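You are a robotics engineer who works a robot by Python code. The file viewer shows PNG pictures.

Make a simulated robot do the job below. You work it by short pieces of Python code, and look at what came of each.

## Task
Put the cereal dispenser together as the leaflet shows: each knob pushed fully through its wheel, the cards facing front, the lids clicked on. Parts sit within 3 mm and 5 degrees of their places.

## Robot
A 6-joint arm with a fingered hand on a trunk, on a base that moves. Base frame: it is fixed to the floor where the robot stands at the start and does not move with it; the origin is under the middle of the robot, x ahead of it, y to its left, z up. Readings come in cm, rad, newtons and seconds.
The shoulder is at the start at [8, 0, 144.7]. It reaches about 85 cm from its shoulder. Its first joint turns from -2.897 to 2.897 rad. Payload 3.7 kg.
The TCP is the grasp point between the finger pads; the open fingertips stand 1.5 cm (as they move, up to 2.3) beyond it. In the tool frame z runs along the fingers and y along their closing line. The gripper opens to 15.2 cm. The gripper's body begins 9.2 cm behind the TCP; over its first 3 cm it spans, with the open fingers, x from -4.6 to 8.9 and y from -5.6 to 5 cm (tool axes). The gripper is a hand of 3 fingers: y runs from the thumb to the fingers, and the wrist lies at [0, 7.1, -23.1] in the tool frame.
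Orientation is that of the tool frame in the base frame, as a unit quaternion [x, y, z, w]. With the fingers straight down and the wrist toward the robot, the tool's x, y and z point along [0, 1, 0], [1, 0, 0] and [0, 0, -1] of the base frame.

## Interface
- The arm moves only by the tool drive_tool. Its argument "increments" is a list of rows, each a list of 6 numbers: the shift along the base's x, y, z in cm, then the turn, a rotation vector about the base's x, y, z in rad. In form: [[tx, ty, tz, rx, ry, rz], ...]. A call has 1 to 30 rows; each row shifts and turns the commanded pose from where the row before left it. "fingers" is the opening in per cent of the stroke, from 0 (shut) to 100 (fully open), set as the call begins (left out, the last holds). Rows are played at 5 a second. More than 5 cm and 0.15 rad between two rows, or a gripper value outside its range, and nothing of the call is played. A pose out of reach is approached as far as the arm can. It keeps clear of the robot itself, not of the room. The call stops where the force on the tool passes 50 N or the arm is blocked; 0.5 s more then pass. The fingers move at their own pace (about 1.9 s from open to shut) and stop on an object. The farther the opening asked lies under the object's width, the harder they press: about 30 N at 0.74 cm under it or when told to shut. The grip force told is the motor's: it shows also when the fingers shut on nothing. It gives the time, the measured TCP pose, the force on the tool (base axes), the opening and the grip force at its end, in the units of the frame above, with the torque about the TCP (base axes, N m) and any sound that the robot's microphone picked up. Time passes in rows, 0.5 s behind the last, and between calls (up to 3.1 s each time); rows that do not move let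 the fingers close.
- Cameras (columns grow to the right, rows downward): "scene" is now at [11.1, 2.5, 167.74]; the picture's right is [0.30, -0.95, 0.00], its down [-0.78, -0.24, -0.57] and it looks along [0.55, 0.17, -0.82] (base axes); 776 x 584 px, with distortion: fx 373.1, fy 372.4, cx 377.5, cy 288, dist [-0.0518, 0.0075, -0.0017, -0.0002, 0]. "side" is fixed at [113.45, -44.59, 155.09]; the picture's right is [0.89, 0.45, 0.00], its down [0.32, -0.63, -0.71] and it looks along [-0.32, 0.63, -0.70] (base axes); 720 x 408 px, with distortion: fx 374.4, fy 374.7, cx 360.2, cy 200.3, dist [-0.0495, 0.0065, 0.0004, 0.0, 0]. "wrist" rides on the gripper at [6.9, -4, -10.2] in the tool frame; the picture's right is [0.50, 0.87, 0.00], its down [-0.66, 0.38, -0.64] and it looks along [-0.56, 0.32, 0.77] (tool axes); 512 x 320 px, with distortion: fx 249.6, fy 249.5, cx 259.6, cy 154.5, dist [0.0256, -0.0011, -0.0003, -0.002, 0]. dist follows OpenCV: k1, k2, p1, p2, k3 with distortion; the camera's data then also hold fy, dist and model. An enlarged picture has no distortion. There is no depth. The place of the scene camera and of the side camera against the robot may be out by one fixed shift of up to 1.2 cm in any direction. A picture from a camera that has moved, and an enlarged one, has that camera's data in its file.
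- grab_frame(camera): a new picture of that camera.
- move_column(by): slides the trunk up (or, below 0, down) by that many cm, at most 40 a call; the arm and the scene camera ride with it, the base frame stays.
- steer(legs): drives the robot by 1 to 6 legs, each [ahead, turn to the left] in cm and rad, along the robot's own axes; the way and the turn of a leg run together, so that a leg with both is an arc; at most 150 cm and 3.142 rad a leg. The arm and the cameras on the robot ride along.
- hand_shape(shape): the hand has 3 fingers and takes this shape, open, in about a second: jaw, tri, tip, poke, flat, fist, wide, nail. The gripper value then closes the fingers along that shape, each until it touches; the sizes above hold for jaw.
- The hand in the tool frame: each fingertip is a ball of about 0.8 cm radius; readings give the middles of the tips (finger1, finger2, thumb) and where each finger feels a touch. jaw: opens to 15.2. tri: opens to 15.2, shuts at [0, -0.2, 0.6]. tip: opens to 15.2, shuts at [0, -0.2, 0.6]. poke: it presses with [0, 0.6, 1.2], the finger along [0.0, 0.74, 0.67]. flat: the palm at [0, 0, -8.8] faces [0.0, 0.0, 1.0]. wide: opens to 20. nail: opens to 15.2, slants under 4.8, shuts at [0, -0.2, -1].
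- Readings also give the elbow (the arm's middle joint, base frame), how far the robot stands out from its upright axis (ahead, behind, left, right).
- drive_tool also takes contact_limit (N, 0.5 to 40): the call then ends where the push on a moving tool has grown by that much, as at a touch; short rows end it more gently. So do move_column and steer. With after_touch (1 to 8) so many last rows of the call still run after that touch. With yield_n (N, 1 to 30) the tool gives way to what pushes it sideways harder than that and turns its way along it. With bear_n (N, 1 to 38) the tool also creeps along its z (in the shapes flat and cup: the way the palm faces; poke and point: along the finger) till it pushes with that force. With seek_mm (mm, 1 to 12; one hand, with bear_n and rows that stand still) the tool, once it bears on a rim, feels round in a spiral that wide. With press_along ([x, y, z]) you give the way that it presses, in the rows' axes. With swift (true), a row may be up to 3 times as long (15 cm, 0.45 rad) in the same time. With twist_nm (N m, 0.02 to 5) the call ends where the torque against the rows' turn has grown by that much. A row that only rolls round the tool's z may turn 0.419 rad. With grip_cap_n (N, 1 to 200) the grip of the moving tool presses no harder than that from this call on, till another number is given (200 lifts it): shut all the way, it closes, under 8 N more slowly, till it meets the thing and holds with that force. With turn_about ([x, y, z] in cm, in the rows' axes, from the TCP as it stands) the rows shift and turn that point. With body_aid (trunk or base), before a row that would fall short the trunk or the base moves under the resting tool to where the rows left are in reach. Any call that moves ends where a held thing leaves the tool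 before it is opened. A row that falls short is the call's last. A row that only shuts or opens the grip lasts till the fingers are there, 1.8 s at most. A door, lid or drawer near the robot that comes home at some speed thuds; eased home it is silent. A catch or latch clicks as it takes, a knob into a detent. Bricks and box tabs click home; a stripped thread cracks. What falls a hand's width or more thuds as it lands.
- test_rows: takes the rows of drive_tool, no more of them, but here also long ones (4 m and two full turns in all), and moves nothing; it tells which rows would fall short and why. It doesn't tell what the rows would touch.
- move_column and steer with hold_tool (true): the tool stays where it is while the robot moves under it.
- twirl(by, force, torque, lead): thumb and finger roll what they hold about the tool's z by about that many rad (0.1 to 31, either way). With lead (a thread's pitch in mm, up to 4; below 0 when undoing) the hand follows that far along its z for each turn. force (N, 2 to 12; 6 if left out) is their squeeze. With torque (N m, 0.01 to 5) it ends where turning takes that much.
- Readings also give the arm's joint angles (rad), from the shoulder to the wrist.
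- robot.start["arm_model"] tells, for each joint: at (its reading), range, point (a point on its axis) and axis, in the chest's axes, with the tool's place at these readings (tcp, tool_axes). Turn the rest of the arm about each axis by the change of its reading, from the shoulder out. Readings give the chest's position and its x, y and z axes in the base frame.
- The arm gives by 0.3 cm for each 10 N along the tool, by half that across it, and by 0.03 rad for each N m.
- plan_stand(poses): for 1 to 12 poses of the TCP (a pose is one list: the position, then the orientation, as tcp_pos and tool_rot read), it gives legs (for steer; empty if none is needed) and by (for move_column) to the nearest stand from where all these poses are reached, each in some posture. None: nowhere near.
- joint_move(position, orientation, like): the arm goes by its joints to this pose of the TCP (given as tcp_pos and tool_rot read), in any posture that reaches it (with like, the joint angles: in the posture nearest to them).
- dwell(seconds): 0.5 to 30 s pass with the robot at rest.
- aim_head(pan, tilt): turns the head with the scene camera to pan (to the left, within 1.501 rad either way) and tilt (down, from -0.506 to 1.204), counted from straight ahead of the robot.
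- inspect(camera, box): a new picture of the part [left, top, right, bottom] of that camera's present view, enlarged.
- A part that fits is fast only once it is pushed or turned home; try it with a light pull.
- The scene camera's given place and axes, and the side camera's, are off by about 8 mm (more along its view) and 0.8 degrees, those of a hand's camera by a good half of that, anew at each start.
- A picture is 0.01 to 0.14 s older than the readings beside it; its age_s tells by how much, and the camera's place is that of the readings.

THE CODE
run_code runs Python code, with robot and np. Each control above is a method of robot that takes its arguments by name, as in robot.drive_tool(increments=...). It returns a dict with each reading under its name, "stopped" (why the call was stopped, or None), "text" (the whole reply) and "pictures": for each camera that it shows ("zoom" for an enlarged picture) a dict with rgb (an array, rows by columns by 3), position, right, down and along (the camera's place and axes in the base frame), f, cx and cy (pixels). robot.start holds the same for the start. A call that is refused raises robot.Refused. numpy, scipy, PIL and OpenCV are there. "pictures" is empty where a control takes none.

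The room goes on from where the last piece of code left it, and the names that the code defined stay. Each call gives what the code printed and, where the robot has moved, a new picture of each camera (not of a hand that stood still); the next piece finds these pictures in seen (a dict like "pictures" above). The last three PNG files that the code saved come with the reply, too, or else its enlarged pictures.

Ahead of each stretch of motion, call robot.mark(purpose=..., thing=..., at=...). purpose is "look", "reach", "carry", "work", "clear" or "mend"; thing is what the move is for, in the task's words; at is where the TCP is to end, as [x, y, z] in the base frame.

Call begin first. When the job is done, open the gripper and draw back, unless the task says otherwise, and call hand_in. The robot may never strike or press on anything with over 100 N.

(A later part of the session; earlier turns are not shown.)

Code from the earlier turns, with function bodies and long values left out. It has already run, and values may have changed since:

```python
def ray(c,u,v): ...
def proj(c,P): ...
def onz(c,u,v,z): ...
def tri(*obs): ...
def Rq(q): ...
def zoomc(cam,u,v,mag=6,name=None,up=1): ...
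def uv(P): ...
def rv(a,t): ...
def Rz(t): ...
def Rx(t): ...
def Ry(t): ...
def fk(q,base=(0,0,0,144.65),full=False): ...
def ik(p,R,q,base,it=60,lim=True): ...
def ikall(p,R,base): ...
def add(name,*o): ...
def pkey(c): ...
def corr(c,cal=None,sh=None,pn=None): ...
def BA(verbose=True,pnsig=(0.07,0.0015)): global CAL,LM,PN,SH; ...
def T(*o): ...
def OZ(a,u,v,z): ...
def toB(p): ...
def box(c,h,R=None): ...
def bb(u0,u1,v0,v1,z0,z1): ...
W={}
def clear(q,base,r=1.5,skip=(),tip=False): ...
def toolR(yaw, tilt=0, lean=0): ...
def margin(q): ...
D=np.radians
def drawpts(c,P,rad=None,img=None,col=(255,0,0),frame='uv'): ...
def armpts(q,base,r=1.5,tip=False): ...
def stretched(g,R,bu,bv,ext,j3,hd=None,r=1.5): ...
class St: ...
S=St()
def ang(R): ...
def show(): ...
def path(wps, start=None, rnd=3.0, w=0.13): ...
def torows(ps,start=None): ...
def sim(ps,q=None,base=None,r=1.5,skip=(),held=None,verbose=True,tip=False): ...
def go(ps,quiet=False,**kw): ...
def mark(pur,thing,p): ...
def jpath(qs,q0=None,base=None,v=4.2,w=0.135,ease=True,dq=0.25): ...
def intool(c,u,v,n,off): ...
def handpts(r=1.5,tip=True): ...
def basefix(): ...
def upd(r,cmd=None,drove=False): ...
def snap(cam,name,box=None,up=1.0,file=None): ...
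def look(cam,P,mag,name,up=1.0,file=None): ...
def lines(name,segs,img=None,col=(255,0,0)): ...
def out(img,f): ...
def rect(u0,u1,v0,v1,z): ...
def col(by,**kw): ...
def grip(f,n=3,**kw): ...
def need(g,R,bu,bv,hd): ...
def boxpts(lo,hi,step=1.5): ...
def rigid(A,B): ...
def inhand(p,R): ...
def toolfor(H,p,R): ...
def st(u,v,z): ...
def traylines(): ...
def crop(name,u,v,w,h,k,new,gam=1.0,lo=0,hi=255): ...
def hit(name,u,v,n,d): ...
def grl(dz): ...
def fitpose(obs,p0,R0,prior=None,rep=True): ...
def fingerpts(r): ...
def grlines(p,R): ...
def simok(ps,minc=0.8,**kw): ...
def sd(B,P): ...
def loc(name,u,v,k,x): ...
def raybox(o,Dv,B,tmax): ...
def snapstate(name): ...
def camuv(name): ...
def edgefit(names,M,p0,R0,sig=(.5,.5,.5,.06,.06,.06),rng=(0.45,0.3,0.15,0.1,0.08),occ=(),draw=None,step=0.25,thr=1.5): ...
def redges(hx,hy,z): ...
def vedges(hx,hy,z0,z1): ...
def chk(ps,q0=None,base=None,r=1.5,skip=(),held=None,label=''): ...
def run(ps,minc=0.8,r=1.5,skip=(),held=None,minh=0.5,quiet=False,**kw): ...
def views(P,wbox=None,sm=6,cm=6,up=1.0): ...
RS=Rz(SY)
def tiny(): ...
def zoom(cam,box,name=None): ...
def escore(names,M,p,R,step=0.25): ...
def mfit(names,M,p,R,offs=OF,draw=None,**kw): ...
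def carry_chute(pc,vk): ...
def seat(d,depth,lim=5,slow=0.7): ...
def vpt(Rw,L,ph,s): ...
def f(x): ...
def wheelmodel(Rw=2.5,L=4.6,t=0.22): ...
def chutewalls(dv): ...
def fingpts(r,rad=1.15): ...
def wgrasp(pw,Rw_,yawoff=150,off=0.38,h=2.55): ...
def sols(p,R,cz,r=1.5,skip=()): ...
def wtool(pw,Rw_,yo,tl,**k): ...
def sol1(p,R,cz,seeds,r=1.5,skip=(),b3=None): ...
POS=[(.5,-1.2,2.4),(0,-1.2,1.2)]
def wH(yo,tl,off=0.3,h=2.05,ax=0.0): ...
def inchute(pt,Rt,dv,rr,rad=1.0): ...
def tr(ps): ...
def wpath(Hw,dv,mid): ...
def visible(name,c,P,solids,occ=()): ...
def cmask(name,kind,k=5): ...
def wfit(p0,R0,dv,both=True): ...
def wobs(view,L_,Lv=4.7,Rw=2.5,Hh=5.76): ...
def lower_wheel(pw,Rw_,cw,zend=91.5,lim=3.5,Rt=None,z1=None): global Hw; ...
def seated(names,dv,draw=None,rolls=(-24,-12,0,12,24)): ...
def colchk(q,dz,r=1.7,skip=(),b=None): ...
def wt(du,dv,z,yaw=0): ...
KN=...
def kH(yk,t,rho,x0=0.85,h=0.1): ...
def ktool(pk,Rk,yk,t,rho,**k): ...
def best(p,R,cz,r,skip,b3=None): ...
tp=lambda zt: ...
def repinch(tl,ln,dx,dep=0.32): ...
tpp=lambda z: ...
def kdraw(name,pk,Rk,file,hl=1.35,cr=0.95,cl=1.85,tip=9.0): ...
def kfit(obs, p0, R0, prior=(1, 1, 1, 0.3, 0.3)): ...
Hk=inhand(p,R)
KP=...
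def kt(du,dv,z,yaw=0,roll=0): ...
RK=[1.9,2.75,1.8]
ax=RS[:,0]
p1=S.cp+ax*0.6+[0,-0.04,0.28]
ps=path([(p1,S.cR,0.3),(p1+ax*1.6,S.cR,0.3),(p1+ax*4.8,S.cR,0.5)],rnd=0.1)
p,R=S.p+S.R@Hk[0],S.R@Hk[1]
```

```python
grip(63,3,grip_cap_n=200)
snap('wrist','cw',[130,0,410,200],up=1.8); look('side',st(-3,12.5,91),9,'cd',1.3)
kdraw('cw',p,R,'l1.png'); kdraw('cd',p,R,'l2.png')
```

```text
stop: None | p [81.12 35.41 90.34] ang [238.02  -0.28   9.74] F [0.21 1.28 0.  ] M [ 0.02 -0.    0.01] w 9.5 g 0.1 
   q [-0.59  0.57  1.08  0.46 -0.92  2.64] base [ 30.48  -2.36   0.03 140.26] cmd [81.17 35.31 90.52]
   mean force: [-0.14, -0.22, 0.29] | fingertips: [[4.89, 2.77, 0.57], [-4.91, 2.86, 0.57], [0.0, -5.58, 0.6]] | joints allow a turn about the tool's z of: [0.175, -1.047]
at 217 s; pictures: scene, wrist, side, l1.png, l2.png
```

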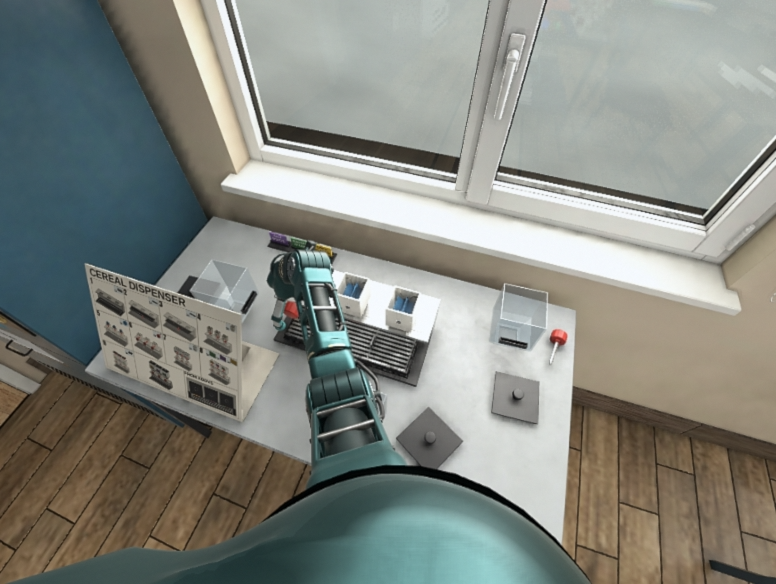

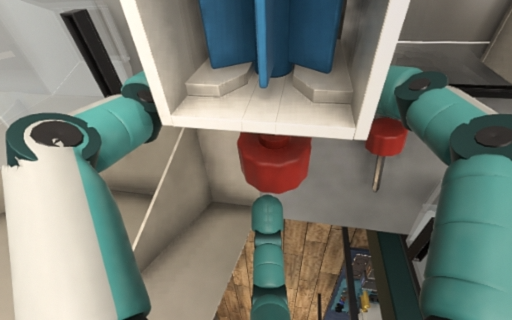

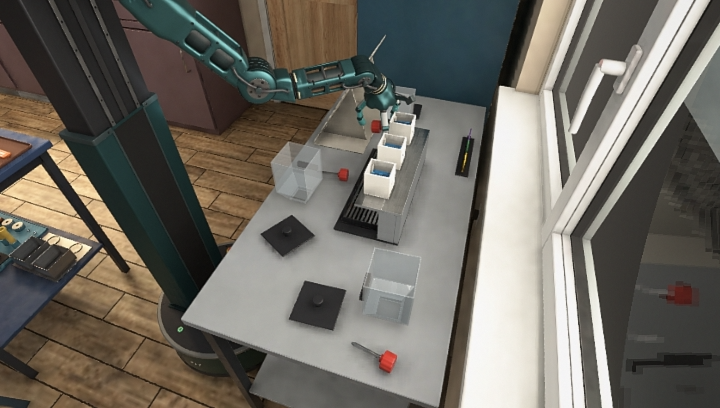

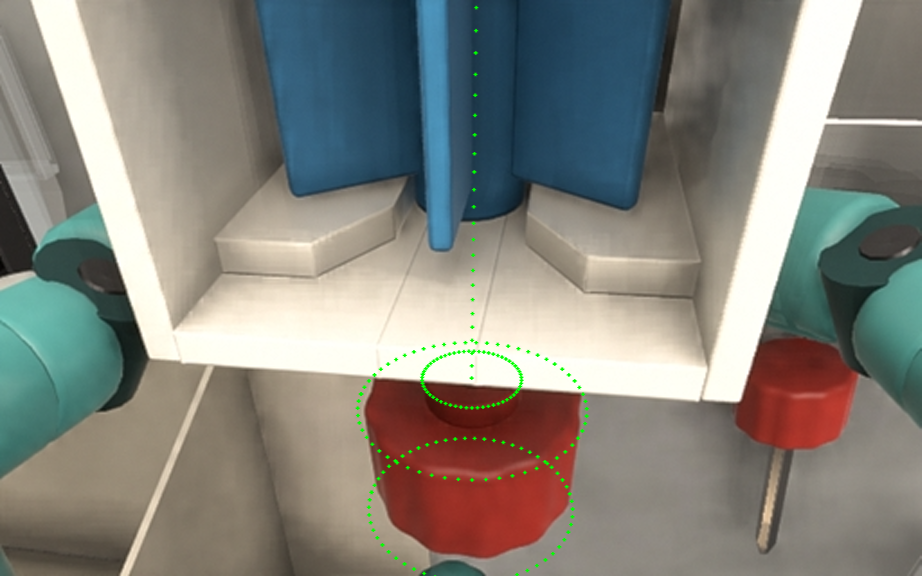

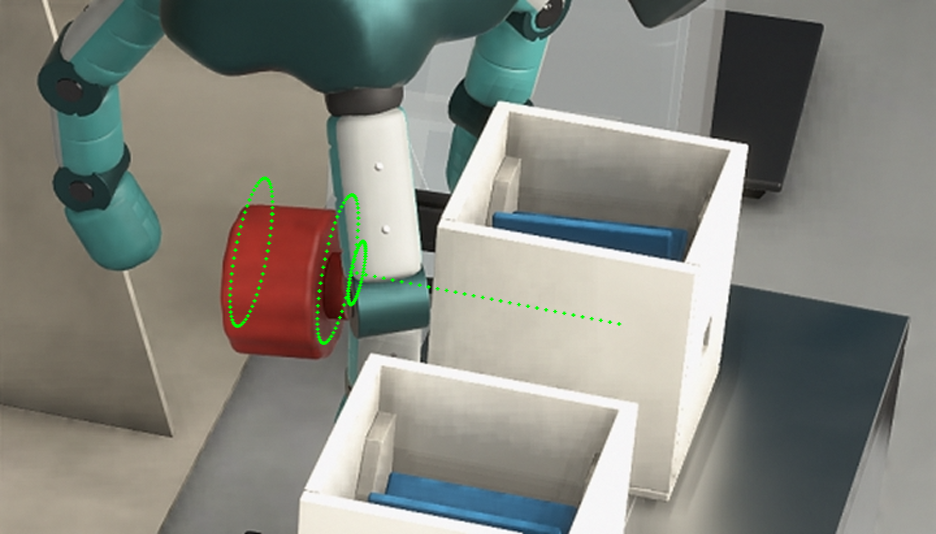

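```python
def pushhome(a0=2.45,dz=-0.5,rise=1.0,tot=6.3,lim=6):
    A=S.cp+ax*a0+[0,0,dz]; B=A+ax*1.55+[0,0,rise]; C=S.cp+ax*tot+[0,0,dz+rise]
    ps=path([(A,S.cR,0.5),(B,S.cR,0.33),(C,S.cR,0.25)],rnd=0.15); chk(ps,r=5.65); t=tr(ps); print(t)
    assert chk.ok and chk.c>0.2 and 'every' in t
    mark('work','knob',C); r=go(ps,contact_limit=lim); print([l for l in r['text'].split('\n') if 'sound' in l or 'click' in l or 'heard' in l]); return r
r=pushhome()
snap('wrist','cw',None,up=1.8); look('side',st(-1,12.5,91),9,'cd',1.3)
ph=st(-5.1,12.5,90.03); kdraw('cw',ph,RS,'l1.png'); kdraw('cd',ph,RS,'l2.png')
```

```text
rows 21 bad [] margin 0.37 jump 0.04 clear (0.43, 'P1', 6)  q [-0.52  0.83  0.6   0.61 -0.76  2.41]
every row is in reach
stop: None | p [87.28 35.36 90.72] ang [238.08  -0.57   9.86] F [-5.54  0.8   1.2 ] M [0.03 0.07 0.05] w 9.81 g 0.1 
   q [-0.52  0.84  0.58  0.62 -0.76  2.4 ] base [ 30.48  -2.36   0.03 140.24] cmd [87.47 35.29 91.02]
   fingertips: [[4.89, 2.77, 0.57], [-5.27, 3.11, 0.6], [0.0, -5.58, 0.6]] | touch: [-, [-4.73, 2.69, 0.62], -] | joints allow a turn about the tool's z of: [0.349, -0.175]
[]
at 222 s; pictures: scene, wrist, side, l1.png, l2.png
```

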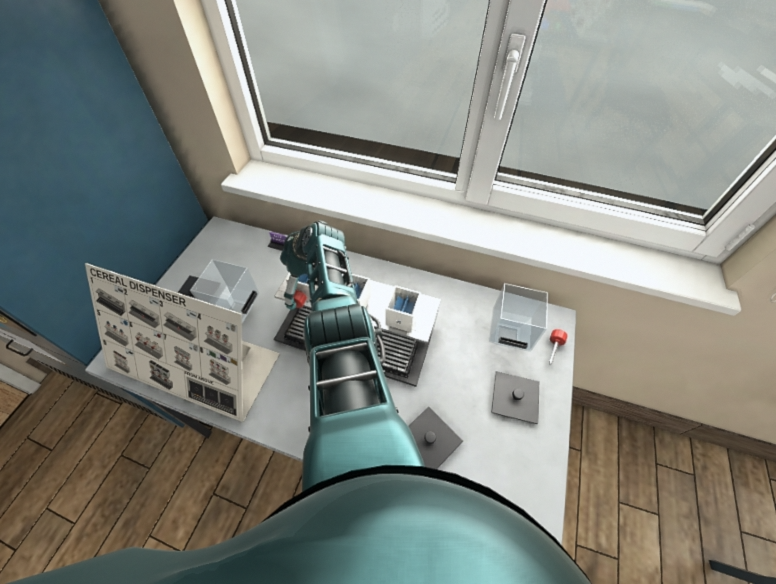

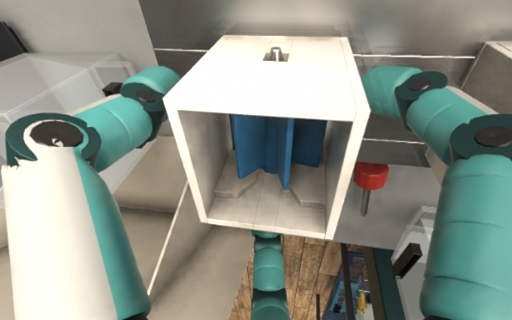

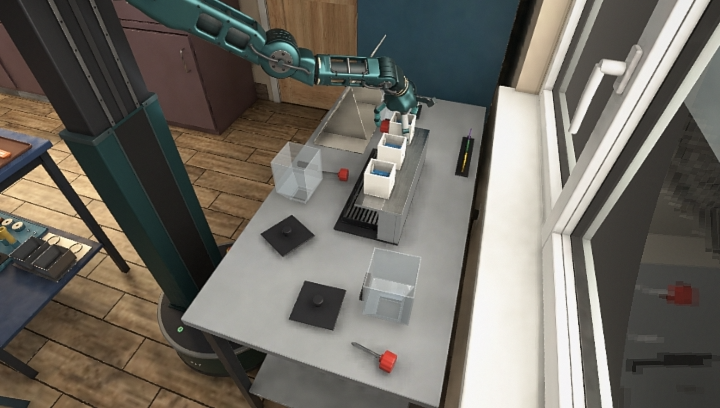

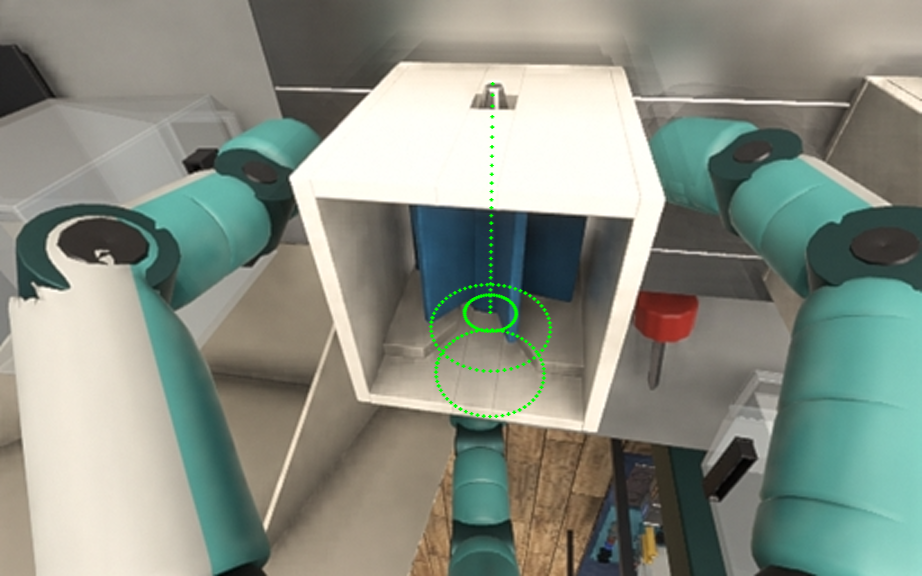

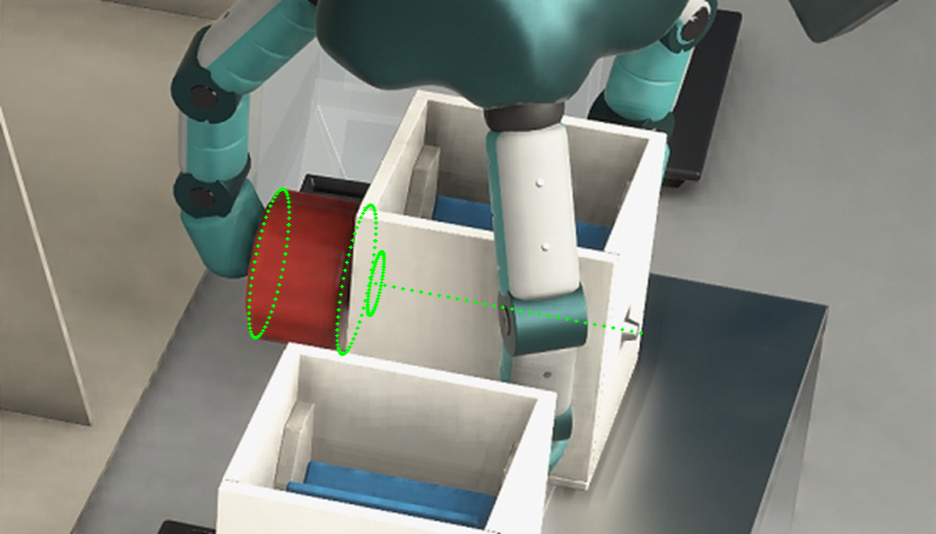

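```python
print(r['text'])
snap('wrist','cw',[230,25,330,90],up=1.6,file='l1.png'); look('side',st(3.5,12.5,90),20,'cd',1.0,'l2.png'); out(crop('k3d',560,350,480,330,2,'c1'),'l3.png')
```

```text
t: 222.1
tcp_pos: [80.53, 48.91, 90.62]
tool_rot: [0.977, -0.196, -0.035, -0.079]
wrist_force: [-5.6, -0.1, 1.2]
moment: [0.02, 0.07, 0.05]
width: 9.81
grasp_force: 0.1
shape: jaw
fingertips: [[4.89, 2.77, 0.57], [-5.27, 3.11, 0.6], [0.0, -5.58, 0.6]]
touch: [-, [-4.73, 2.69, 0.62], -]
joint angles: [-0.522, 0.838, 0.0, 0.578, 0.618, -0.757, 2.4]
elbow: [59.3, 22.15, 120.06]
joints allow a turn about the tool's z of: [0.349, -0.175]
trunk travel left (down, up): [-76.3, 7.7]
robot x, y, heading: [30.28, 2.17, 0.187]
stands out: [68.7, 26.8, 42.9, 30.4]
chest position: [30.25, 2.52, 140.27]
chest axes: [[0.9827, 0.1854, 0.001], [-0.1854, 0.9827, -0.0001], [-0.001, -0.0001, 1.0]]
head pan, tilt: [0.302, 0.963]
at 222 s; pictures: l1.png, l2.png, l3.png
```

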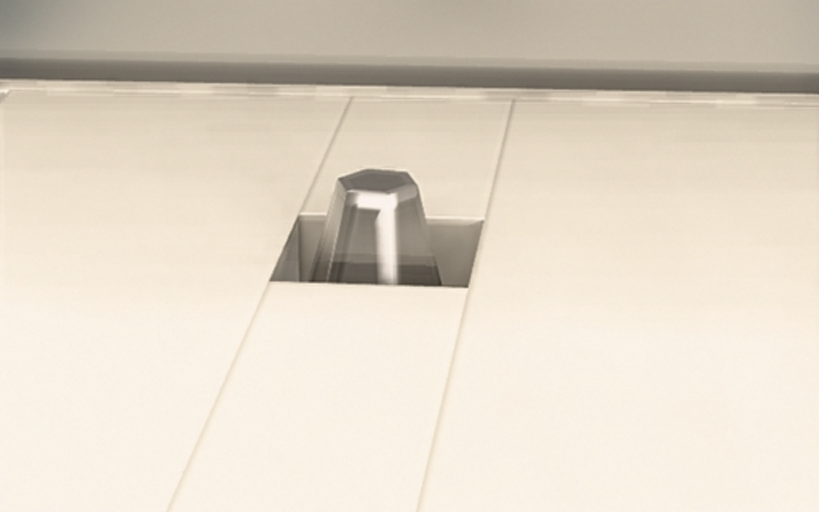

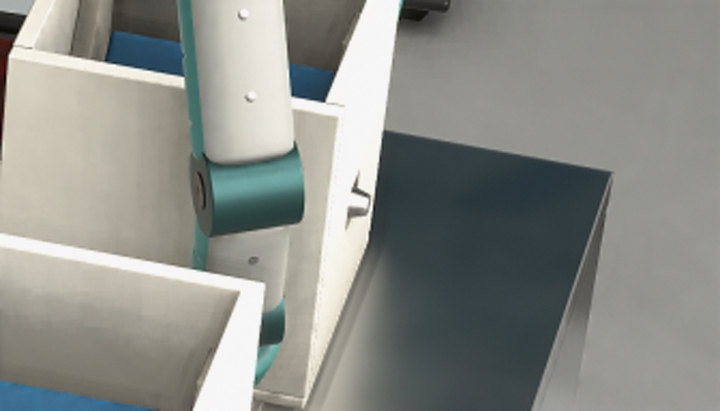

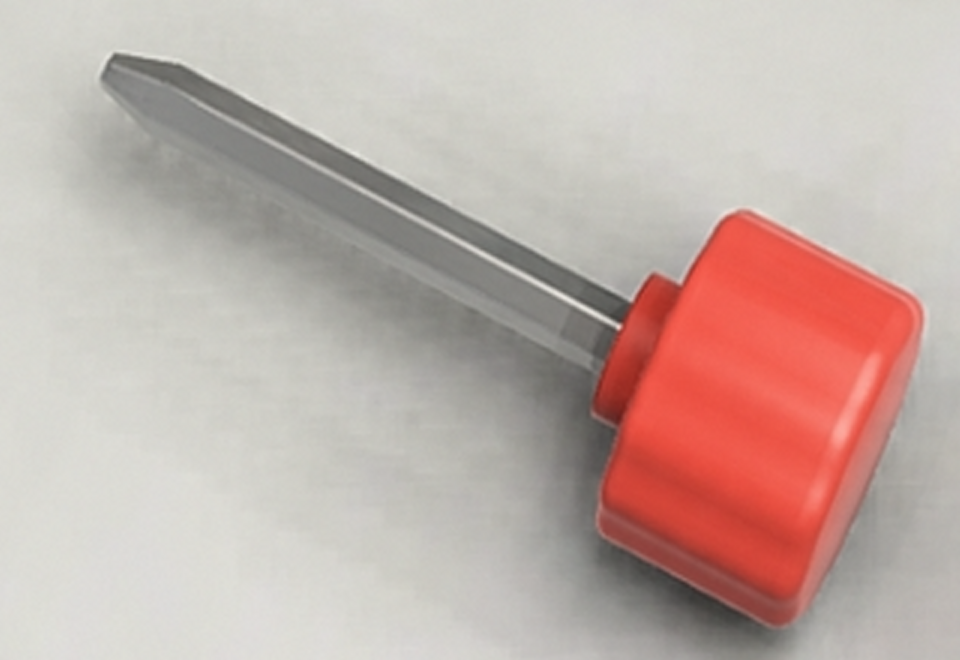

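```python
A,B,C=OZ('c1',108,68,76),OZ('c1',624.5,343,76),OZ('c1',860,468,76); print(A,B,C,np.linalg.norm(A-B),np.linalg.norm(C-B))
t_=hit('cd',368,203,[0,1,0],35.22); h_=hit('cd',356,204,[0,1,0],35.22); print(t_,h_)
t2=hit('cw',377,180,[0,0,1],90.0); h2=hit('cw',381,251,[0,0,1],90.03); print(t2,h2)
tiny()
```

```text
[ 92.99 -28.16  76.  ] [100.02 -29.47  76.  ] [103.09 -30.04  76.  ] 7.150791908785597 3.124048458701342
[92.07 35.22 90.06] [91.83 35.22 89.98]
[92.11 35.16 90.  ] [91.76 35.14 90.03]
at 222 s; pictures: t.png
```

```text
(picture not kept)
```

```python
W['Kl']=box(st(-5.1,12.5,90),[1.25,2,2],RS)
W['L1']=box([65.56,-3.5,74.6],[5.4,5.4,0.6],Rz(D(45))); W['L1k']=box([65.56,-3.5,76],[1.2,1.2,1.1],np.eye(3))
W['L2']=box([82.04,-21.05,74.6],[5.5,5.5,0.6],np.eye(3)); W['L2k']=box([82.04,-21.05,76],[1.2,1.2,1.1],np.eye(3))
for spot in([69,-22,76],[70,-26,76],[66,-25,76],[86,-7,76]):
  for phi in(280,295,310):
    o=[]
    for cz in(126,130,134,138,142):
        a_=[best(*ktool(np.array(spot,float)+[0,0,up_],Rz(D(phi)),0,0,0),cz,3.7,('table',)) for up_ in(0,3)]
        b_=[best(*ktool(np.array(spot,float)+[0,0,up_],Rz(D(phi)),240,0,0),cz,3.7,('table',)) for up_ in(0,3)]
        if all(a_+b_): o.append((cz,min(a_[0][0],a_[1][0]),a_[0][1],min(b_[0][0],b_[1][0]),b_[0][1],b_[0][2]))
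    print(spot,phi,o)
tiny()
```

```text
[69, -22, 76] 280 [(142, 0.14, 2.65, 0.27, 2.66, 2.69)]
[69, -22, 76] 295 []
[69, -22, 76] 310 []
[70, -26, 76] 280 [(138, 0.04, 2.54, 0.31, 2.54, 2.65)]
[70, -26, 76] 295 [(138, -0.0, 1.8, 0.64, 1.8, 2.3)]
[70, -26, 76] 310 []
[66, -25, 76] 280 [(142, 0.1, 5.27, 0.44, 5.27, 2.5)]
[66, -25, 76] 295 [(142, 0.06, 4.76, 0.78, 4.76, 2.14)]
[66, -25, 76] 310 []
[86, -7, 76] 280 [(126, 0.03, 1.31, 0.12, 1.31, -2.87), (130, 0.15, 1.31, 0.14, 1.31, -2.84)]
[86, -7, 76] 295 []
[86, -7, 76] 310 []
at 222 s; pictures: t.png
```

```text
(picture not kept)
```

```python
for spot in([68,-23,76],[66,-25,76],[70,-24,76]):
  for phi in(272,280,290):
   for rho in(12,):
    o=[]
    for cz in(130,134,138,142):
        a_=[best(*ktool(np.array(spot,float)+[0,0,up_],Rz(D(phi)),0,0,rho),cz,3.7,('table',)) for up_ in(0,2.5)]
        b_=[best(*ktool(np.array(spot,float)+[0,0,up_],Rz(D(phi)),240,0,rho),cz,3.7,('table',)) for up_ in(0,2.5)]
        if all(a_+b_): o.append((cz,min(a_[0][0],a_[1][0]),a_[0][1],min(b_[0][0],b_[1][0]),b_[0][1],b_[0][2]))
    print(spot,phi,rho,o)
pk,yw=KN['K3']
for t,rho in((-8,0),(-6,0),(-6,4),(-8,-5)):
    g,Rg=ktool(pk,Rz(D(yw)),0,t,rho,x0=.72,h=0.05)
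    print(t,rho,[(cz,sol1(g,Rg,cz,POS,r=3.7,skip=('table',))) for cz in(114,110)])
g,Rg=ktool(pk,Rz(D(yw)),0,-8,0,x0=.72,h=0.05); q=sol1(g,Rg,112,POS,r=3.7)[2]; b2=tuple(S.base[:3])+(112,); q,_=ik(g,Rg,q,b2)
P,rad=armpts(q,b2,3.7,True); d_=sd(W['binB'],P)-rad; i=d_.argmin(); print(P[i],d_[i],W['binB'])
tiny()
```

```text
[68, -23, 76] 272 12 [(138, 0.04, 4.62, 0.3, 4.62, 2.64), (142, 0.19, 4.62, 0.41, 4.62, 2.5)]
[68, -23, 76] 280 12 [(142, 0.14, 4.3, 0.64, 4.31, 2.25)]
[68, -23, 76] 290 12 [(142, 0.11, 4.01, 0.87, 4.01, 2.03)]
[66, -25, 76] 272 12 [(138, 0.01, 6.5, 0.43, 6.5, 2.5), (142, 0.15, 6.5, 0.55, 6.5, 2.35)]
[66, -25, 76] 280 12 [(142, 0.12, 6.05, 0.76, 6.05, 2.14)]
[66, -25, 76] 290 12 [(142, 0.09, 5.65, 0.95, 5.65, 1.95)]
[70, -24, 76] 272 12 [(138, 0.08, 3.21, 0.27, 3.21, 2.67), (142, 0.24, 3.21, 0.37, 3.21, 2.53)]
[70, -24, 76] 280 12 [(138, 0.04, 2.93, 0.49, 2.93, 2.44), (142, 0.2, 2.93, 0.62, 2.93, 2.28)]
[70, -24, 76] 290 12 []
-8 0 [(114, None), (110, (0.2, 0.97, array([ 0.48,  1.11,  0.62,  0.26, -0.93,  2.8 ])))]
-6 0 [(114, None), (110, (0.21, 1.01, array([ 0.48,  1.18,  0.48,  0.25, -0.89,  2.79])))]
-6 4 [(114, None), (110, (0.18, 0.71, array([ 0.45,  1.13,  0.57,  0.16, -0.91,  2.82])))]
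-8 -5 [(114, None), (110, (0.24, 1.36, array([ 0.51,  1.16,  0.51,  0.37, -0.9 ,  2.76])))]
[ 98.55 -24.19  80.41] 0.9710559000725933 (array([ 98.55, -16.76,  82.05]), array([5.25, 5.25, 8.05]), array([[ 1.  , -0.06,  0.  ],
       [ 0.06,  1.  ,  0.  ],
       [ 0.  ,  0.  ,  1.  ]]))
at 222 s; pictures: t.png
```

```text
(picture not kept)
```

```python
pk,yw=KN['K3']; W['K3']=box(pk,[1.25,2,2],Rz(D(yw)))
g,Rg=ktool(pk,Rz(D(yw)),0,-7,-4,x0=.72,h=0.05); hv=g+[0,0,4.2]
cz=108.5; print(sol1(g,Rg,cz,POS,r=3.55,skip=('table','K3'))); dz=S.base[3]-cz-0.0
p0=path([(S.cp-ax*1.0+[0,0,0.5],S.cR,0.7),(S.cp-ax*1.0-S.cR[:,2]*7.3,S.cR,2.6)],rnd=0.4); q1=chk(p0,r=5.65,skip=('Kl',))
qh=sol1(hv+[0,0,dz],Rg,S.base[3],POS)[2]; qh,ok=ik(hv+[0,0,dz],Rg,qh,S.base)
p1=jpath([qh],q0=q1); chk(p1,q1,r=5.65); chk(p1,q1,r=3.55); print(tr(p0+p1),colchk(qh,-dz,r=3.55))
assert chk.ok and chk.c>1
mark('clear','knob',p0[-1][0]); go(p0,quiet=True); snap('wrist','cw2',None,up=1.8,file='l3.png')
mark('reach','knob',g); run(p1,r=3.55,fingers=36); col(-dz)
snap('wrist','cw',[130,0,410,200],up=1.8); look('side',pk+[-2,0,1],7,'cd',1.3)
kdraw('cw',pk,Rz(D(yw)),'l1.png'); kdraw('cd',pk,Rz(D(yw)),'l2.png')
```

```text
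(0.22, 1.33, array([ 0.5 ,  1.18,  0.52,  0.33, -0.94,  2.78]))
 rows 6 bad [] margin 0.36 jump 0.12 clear (0.53, 'P1', 0)  q [-0.51  0.72  1.09  0.47 -1.1   2.64]
 rows 18 bad [] margin 0.17 jump 0.06 clear (2.54, 'P2', 0)  q [ 0.5   1.2   0.63  0.3  -1.06  2.83]
 rows 18 bad [] margin 0.17 jump 0.06 clear (3.01, 'P1', 0)  q [ 0.5   1.2   0.63  0.3  -1.06  2.83]
every row is in reach (1.33, 'binB', np.float64(-31.7))
 rows 18 bad [] margin 0.17 jump 0.06 clear (3.01, 'P1', 0)  q [ 0.5   1.2   0.63  0.3  -1.06  2.83]
stop: None | p [100.96 -29.62 112.37] ang [169.76   7.19   3.09] F [-0.65  1.02 -0.4 ] M [-0.03  0.02  0.01] w 5.47 g 0.1 
   q [ 0.51  1.21  0.61  0.31 -1.06  2.83] base [ 30.48  -2.36   0.03 140.22] cmd [101.03 -29.72 112.58]
   fingertips: [[3.08, 1.88, 0.59], [-3.04, 1.79, 0.58], [0.04, -3.59, 0.65]] | joints allow a turn about the tool's z of: [0.0, -0.349]
stop: None | p [101.02 -29.7   80.74] ang [169.82   7.22   2.98] F [-0.05  0.31 -0.1 ] M [0.01 0.04 0.03] w 5.47 g 0.0 
   q [ 0.51  1.22  0.6   0.31 -1.05  2.83] base [ 30.48  -2.36   0.03 108.47] cmd [101.03 -29.72  80.84]
   fingertips: [[3.08, 1.88, 0.59], [-3.04, 1.79, 0.58], [0.04, -3.59, 0.65]]
at 232 s; pictures: scene, wrist, side, l3.png, l1.png, l2.png
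```

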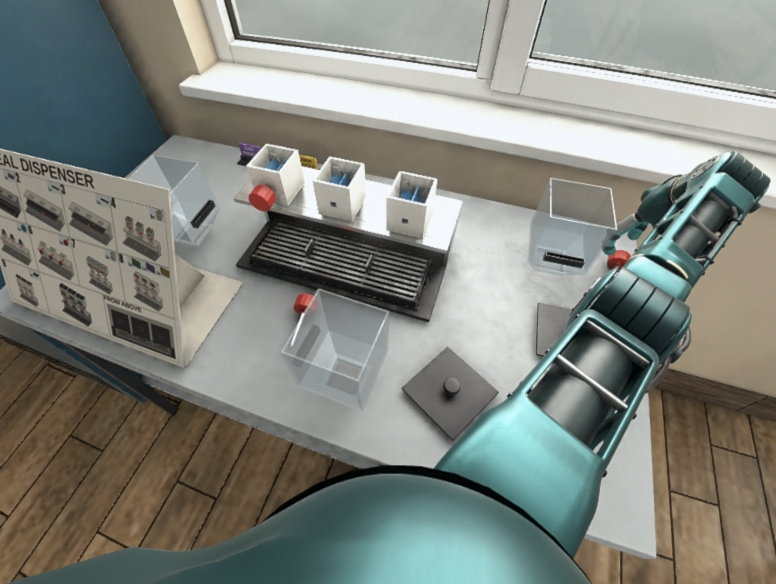

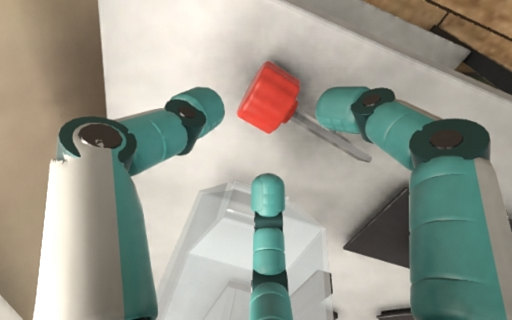

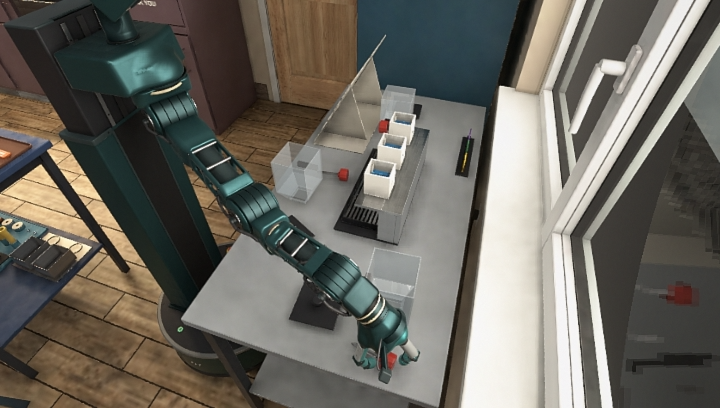

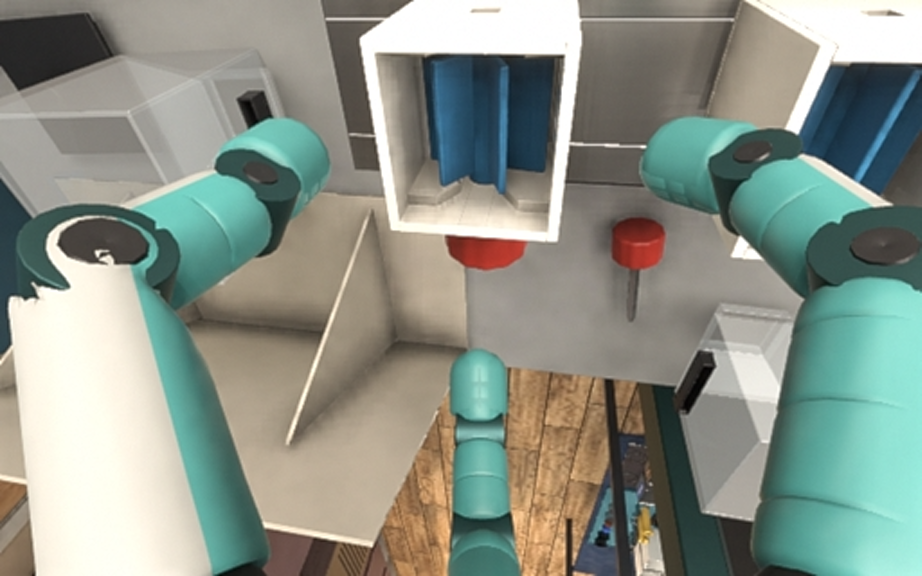

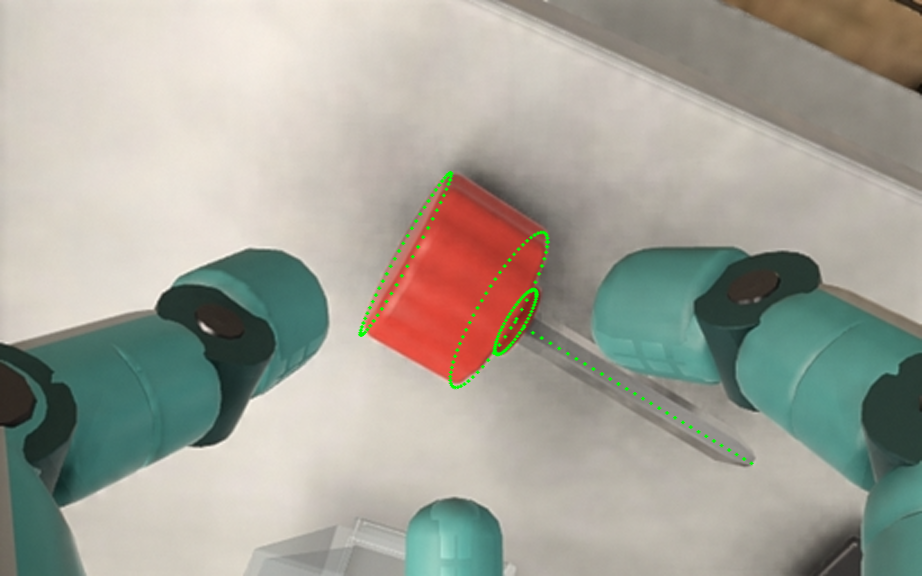

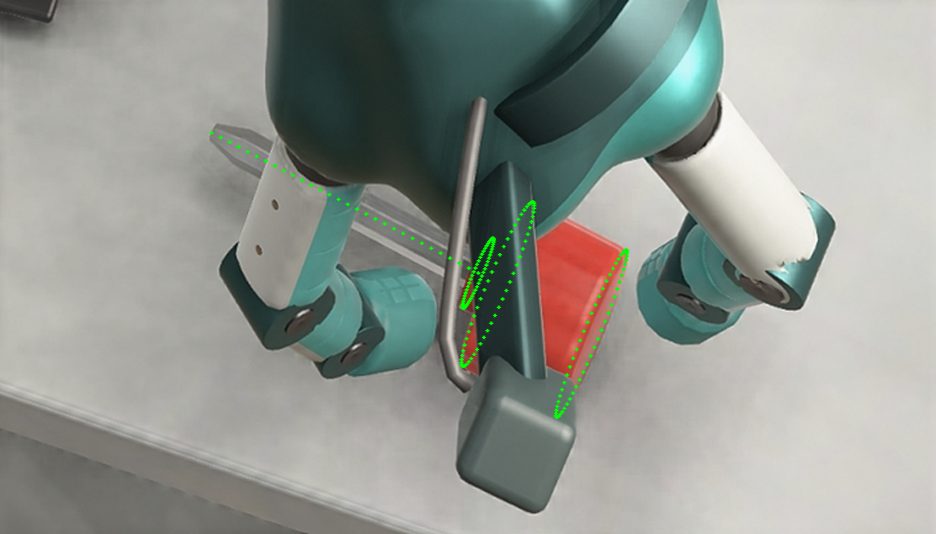

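```python
ps=path([(g,Rg,0.8)]); t=tr(ps); print(t)
r=go(ps,contact_limit=5) if 'every' in t else col(-4.2,contact_limit=5)
if not r['stopped']: grip(0,4,grip_cap_n=16)
snap('wrist','cw',[180,30,440,220],up=1.8,file='l1.png'); look('side',pk+[-3,0,1],7,'cd',1.3,'l2.png')
look('scene',[62.6,12.9,83],4,'bAs2',1.3); look('scene',[98.6,-16.8,83],5,'bBs2',1.3); look('scene',[82.3,56.9,83],5,'bCs2',1.3); look('scene',st(-2,12.5,91),8,'ch2',1.2,'l3.png');
```

```text
every row is in reach
stop: None | p [101.02 -29.6   76.42] ang [169.9    7.13   3.04] F [-0.48  0.18 -0.6 ] M [-0.    0.05 -0.01] w 5.47 g 0.2 
   q [ 0.5   1.2   0.47  0.34 -0.92  2.77] base [ 30.48  -2.36   0.03 108.49] cmd [101.03 -29.72  76.64]
   fingertips: [[3.08, 1.88, 0.59], [-3.04, 1.79, 0.58], [0.04, -3.59, 0.65]] | joints allow a turn about the tool's z of: [0.0, -0.175]
stop: None | p [101.03 -29.6   76.42] ang [169.88   7.16   3.05] F [ 0.98  1.06 -0.1 ] M [ 0.02  0.01 -0.01] w 3.45 g 14.3 
   q [ 0.5   1.2   0.48  0.34 -0.92  2.77] base [ 30.48  -2.36   0.03 108.48] cmd [101.03 -29.72  76.64]
   mean force: [-0.01, 0.15, 0.14] | fingertips: [[1.57, 0.94, 0.5], [-1.67, 1.07, 0.39], [0.01, -2.82, 0.6]] | touch: [[1.51, 0.48, 0.56], [-1.66, 0.44, 0.56], [-0.03, -2.27, 0.58]] | joints allow a turn about the tool's z of: [0.0, -0.175]
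at 236 s; pictures: scene, wrist, side, l1.png, l2.png, l3.png
```

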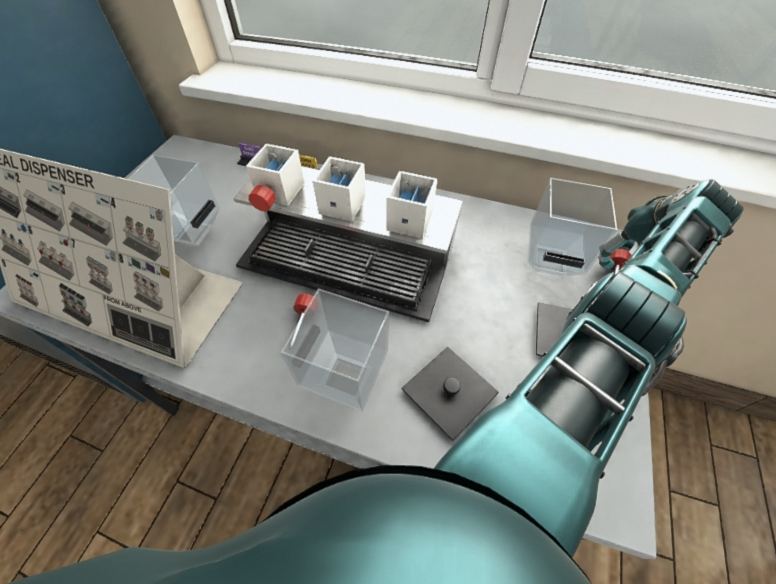

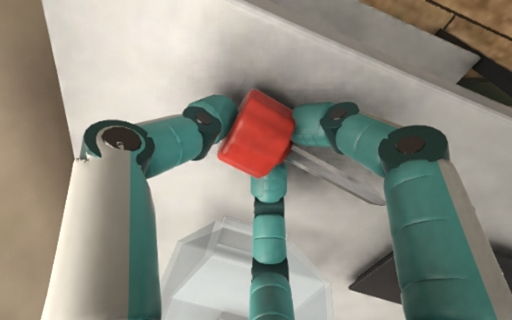

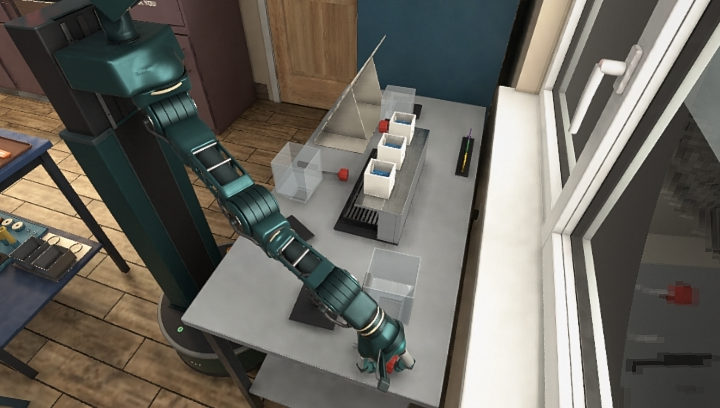

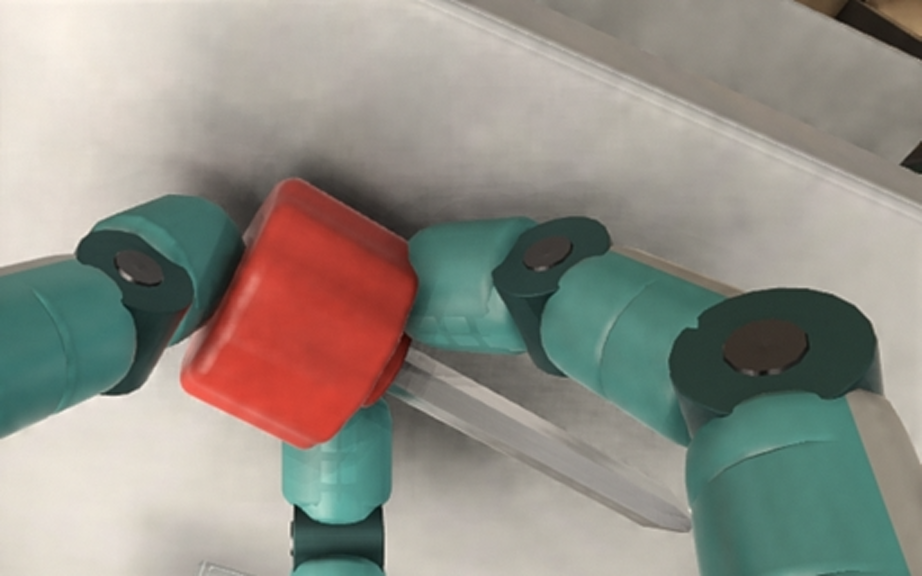

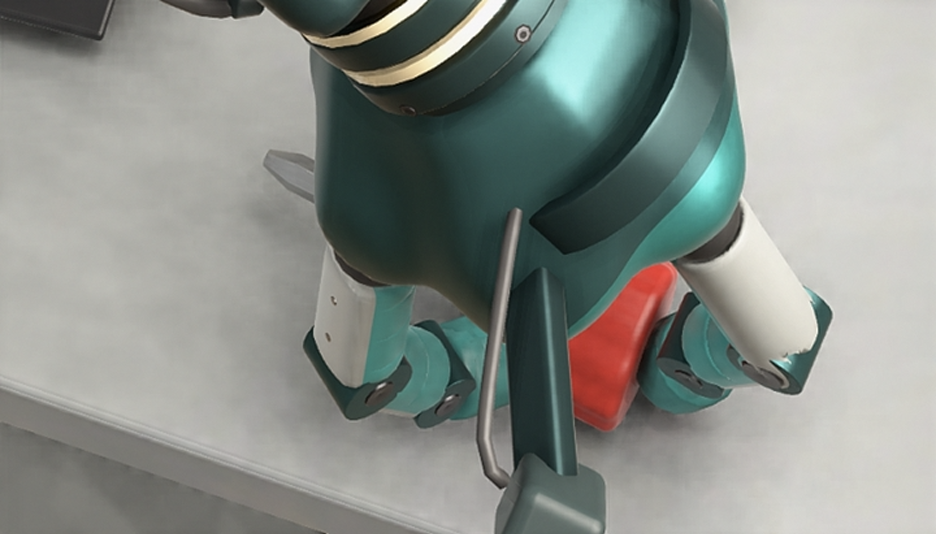

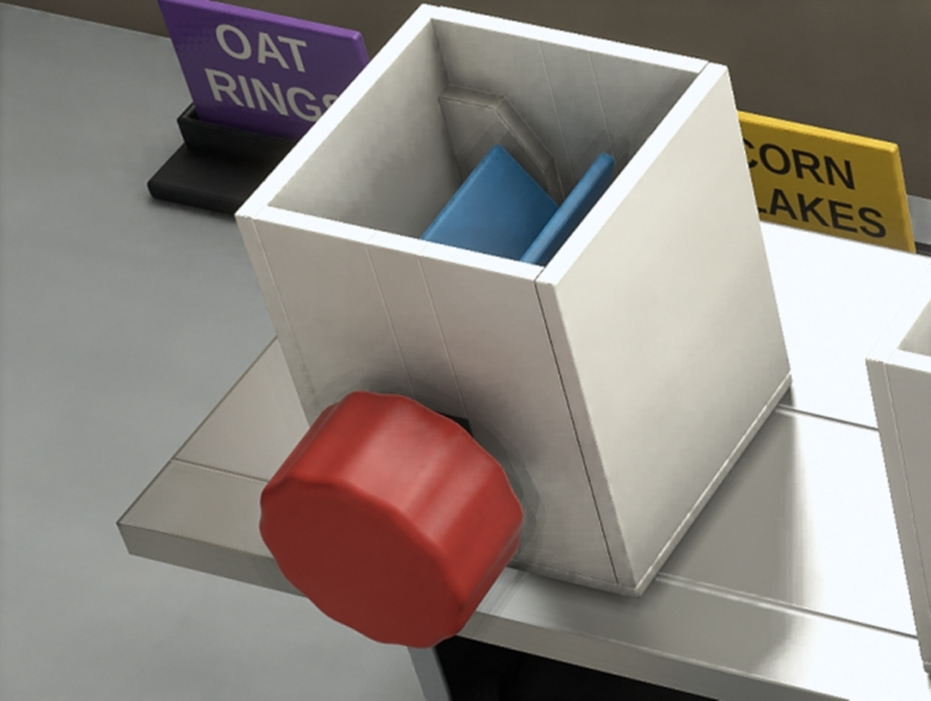

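```python
p3,R3=kfit([('cw',690,525,8.9),('cw',402,372,None),('cd',267,160,8.9)],pk,Rz(D(yw))*1,prior=(.2,.2,.1,.3,.3)); Hk=inhand(p3,R3)
look('side',st(-1,12.5,91),9,'cd2',1.3); kdraw('cd2',ph,RS,'l1.png'); kdraw('ch2',ph,RS,'l2.png'); out(crop('cw2',485,60,300,120,3,'c1'),'l3.png')
```

```text
knob [101.99 -29.87  76.  ] tip [ 93.1  -28.43  75.99] yaw 170.8 pitch-up -0.0 res [-0.1  0.   0.  -0.2  0.1]
at 236 s; pictures: l1.png, l2.png, l3.png
```

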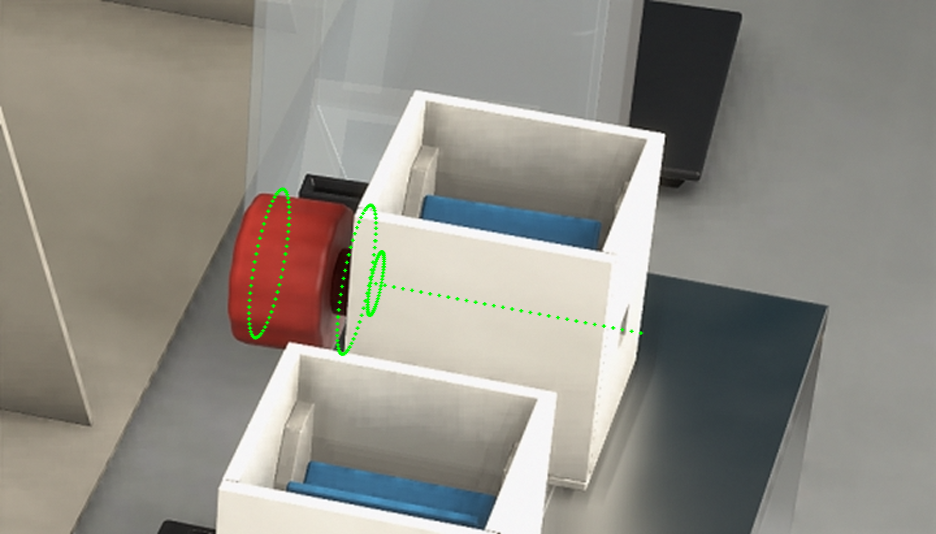

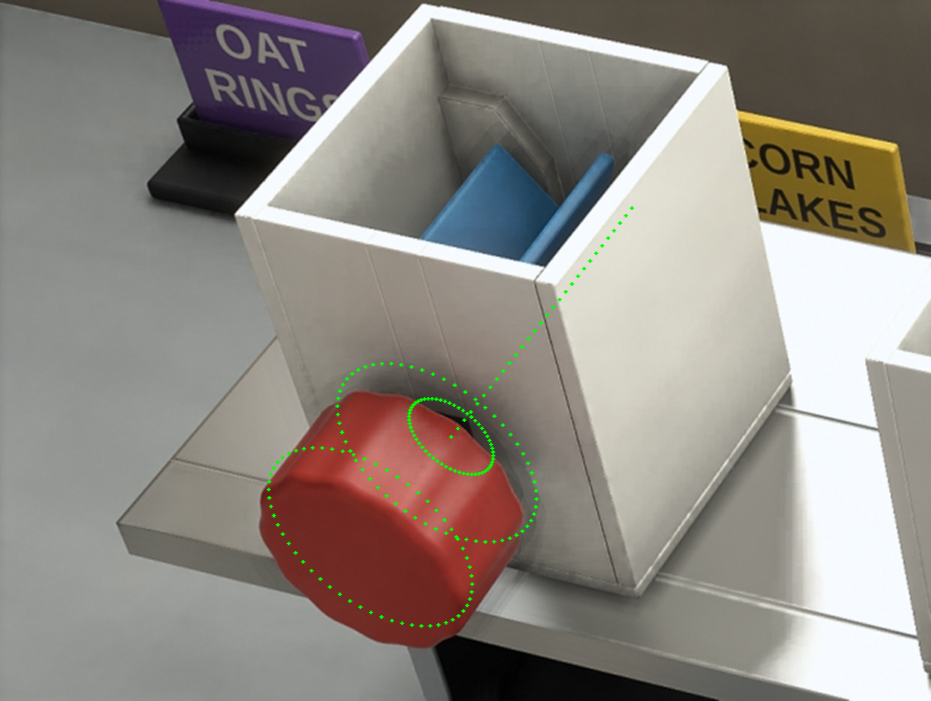

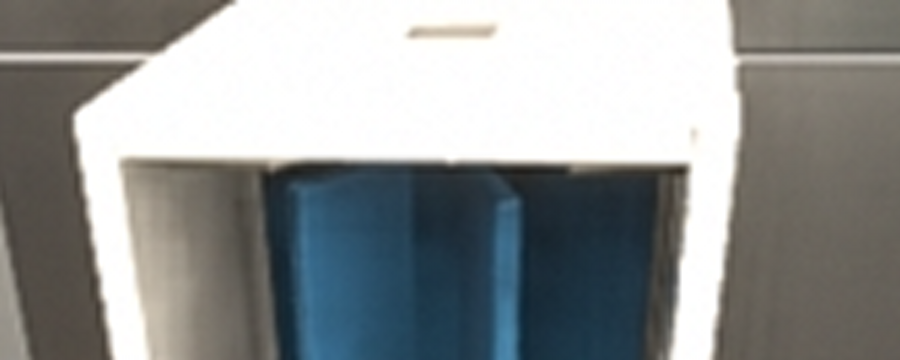

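```python
W.pop('K3'); hp=Hk[0]+KP@Hk[1].T; RK=[1.85,1.95,2.8]
spot=np.array([68.5,-23.5,76.0]); phi=277
Rs=Rz(D(phi))@Ry(D(-4))@Rx(D(12))
dz=142.0-S.base[3]; b2=tuple(S.base[:3])+(142.0,); s0=(S.cp+[0,0,dz],S.cR)
pe,Re=toolfor(Hk,spot+[0,0,0.12],Rs); print(pe,ang(Re))
qe=sol1(pe,Re,142,[(0.3,-1.8,0.6)]); print(qe)
qe,_=ik(pe,Re,qe[2],b2); qa,ok=ik(pe+[0,0,3],Re,qe,b2); print(ok,qa)
q0,_=ik(*s0,S.q,b2)
ps=jpath([qa],q0=q0,base=b2); chk(ps,q0,b2,r=RK,held=hp)
for p_,R_ in ps[::3]: print(p_,R_[:,2],(p_+hp@R_.T)[:,2].min())
print(colchk(S.q,dz,r=RK,skip=('table',)))
tiny()
```

```text
[ 68.41 -24.48  76.58] [277.12   7.41   3.55]
(0.32, 2.04, array([ 0.86,  0.51,  0.61,  0.5 , -1.69,  0.48]))
True [ 0.86  0.42  0.89  0.52 -1.86  0.57]
 rows 17 bad [] margin 0.15 jump 0.14 clear (3.75, 'table', 16) ('held', (5.66, 'L2', 13)) q [ 0.86  0.42  0.89  0.52 -1.86  0.57]
[ 99.72 -30.33 108.75] [ 0.09  0.03 -1.  ] 106.27331830901286
[ 91.84 -33.29 101.01] [-0.09 -0.1  -0.99] 98.20699340802577
[ 84.66 -34.71  94.37] [-0.17 -0.19 -0.97] 91.36762324496155
[ 78.53 -34.06  88.48] [-0.14 -0.21 -0.97] 85.43042517307788
[ 73.4  -30.96  83.47] [-0.04 -0.15 -0.99] 80.56625062487078
[ 69.07 -25.56  79.97] [ 0.1   0.02 -0.99] 77.39613832699868
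(1.86, 'binB', np.float64(0.0))
at 236 s; pictures: t.png
```

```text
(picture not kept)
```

```python
mark('carry','knob',pe); col(dz)
ps=jpath([qa],ease=True); ps+=path([(pe+[0,0,1.2],Re,0.9)],start=ps[-1]); run(ps,r=RK,held=hp,minc=0.8)
p,R=S.p+S.R@Hk[0],S.R@Hk[1]; print('pred',p,p+9*R[:,0])
snap('wrist','cw',[180,30,440,220],up=1.8); kdraw('cw',p,R,'l1.png')
r=go(path([(S.cp+[0,0,-(p[2]-76.0)-0.1],S.cR,0.35)]),contact_limit=3.5)
p,R=S.p+S.R@Hk[0],S.R@Hk[1]; print('pred',p,p+9*R[:,0])
look('side',spot+[0,-3,1],7,'cd',1.3); kdraw('cd',p,R,'l2.png')
```

```text
stop: None | p [100.97 -29.68 109.9 ] ang [169.77   7.18   3.  ] F [ 0.1   0.59 -0.8 ] M [-0.01  0.    0.  ] w 3.56 g 15.7 
   q [ 0.51  1.19  0.49  0.34 -0.93  2.77] base [ 30.48  -2.36   0.03 141.82] cmd [101.03 -29.72 110.16]
   fingertips: [[1.68, 0.95, 0.35], [-1.67, 1.07, 0.39], [-0.08, -2.71, 0.65]] | touch: [[1.51, 0.47, 0.66], [-1.72, 0.42, 0.53], [-0.08, -2.21, 0.6]]
 rows 19 bad [] margin 0.15 jump 0.14 clear (1.95, 'table', 18) ('held', (5.53, 'L2', 13)) q [ 0.86  0.46  0.76  0.51 -1.78  0.53]
stop: None | p [ 68.33 -24.36  77.75] ang [277.03   7.2    3.58] F [-0.17  0.23 -0.6 ] M [-0.01 -0.04 -0.04] w 3.62 g 16.2 
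   q [ 0.86  0.46  0.73  0.5  -1.76  0.52] base [ 30.48  -2.36   0.03 142.05] cmd [ 68.41 -24.48  77.78]
   fingertips: [[1.6, 0.9, 0.44], [-1.67, 1.07, 0.39], [0.05, -2.73, 0.5]] | touch: [[1.53, 0.46, 0.61], [-1.79, 0.37, 0.62], [-0.04, -2.21, 0.53]] | joints allow a turn about the tool's z of: [2.269, -3.665]
pred [ 68.42 -23.39  77.29] [ 69.5 -32.3  77.9]
stop: stopped in row 5: the force on the tool changed by as much as was asked; the commanded pose now lies on the row's line, as far along as the tool got | p [ 68.49 -24.45  76.4 ] ang [276.92   7.38   3.24] F [-0.36 -0.35 -0.3 ] M [0.   0.02 0.01] w 3.69 g 15.7 
   q [ 0.86  0.5   0.61  0.5  -1.68  0.48] base [ 30.48  -2.36   0.03 141.94] cmd [ 68.49 -24.45  76.4 ]
   fingertips: [[1.6, 0.9, 0.44], [-1.67, 1.07, 0.39], [0.05, -2.73, 0.5]] | touch: [[1.57, 0.55, 0.52], [-1.76, 0.43, 0.51], [0.01, -2.21, 0.46]] | joints allow a turn about the tool's z of: [2.269, -3.665] | stopped in row 5: the force on the tool changed by as much as was asked; the commanded pose now lies on the row's line, as far along as the tool got
pred [ 68.58 -23.47  75.94] [ 69.64 -32.38  76.61]
at 248 s; pictures: scene, wrist, side, l1.png, l2.png
```

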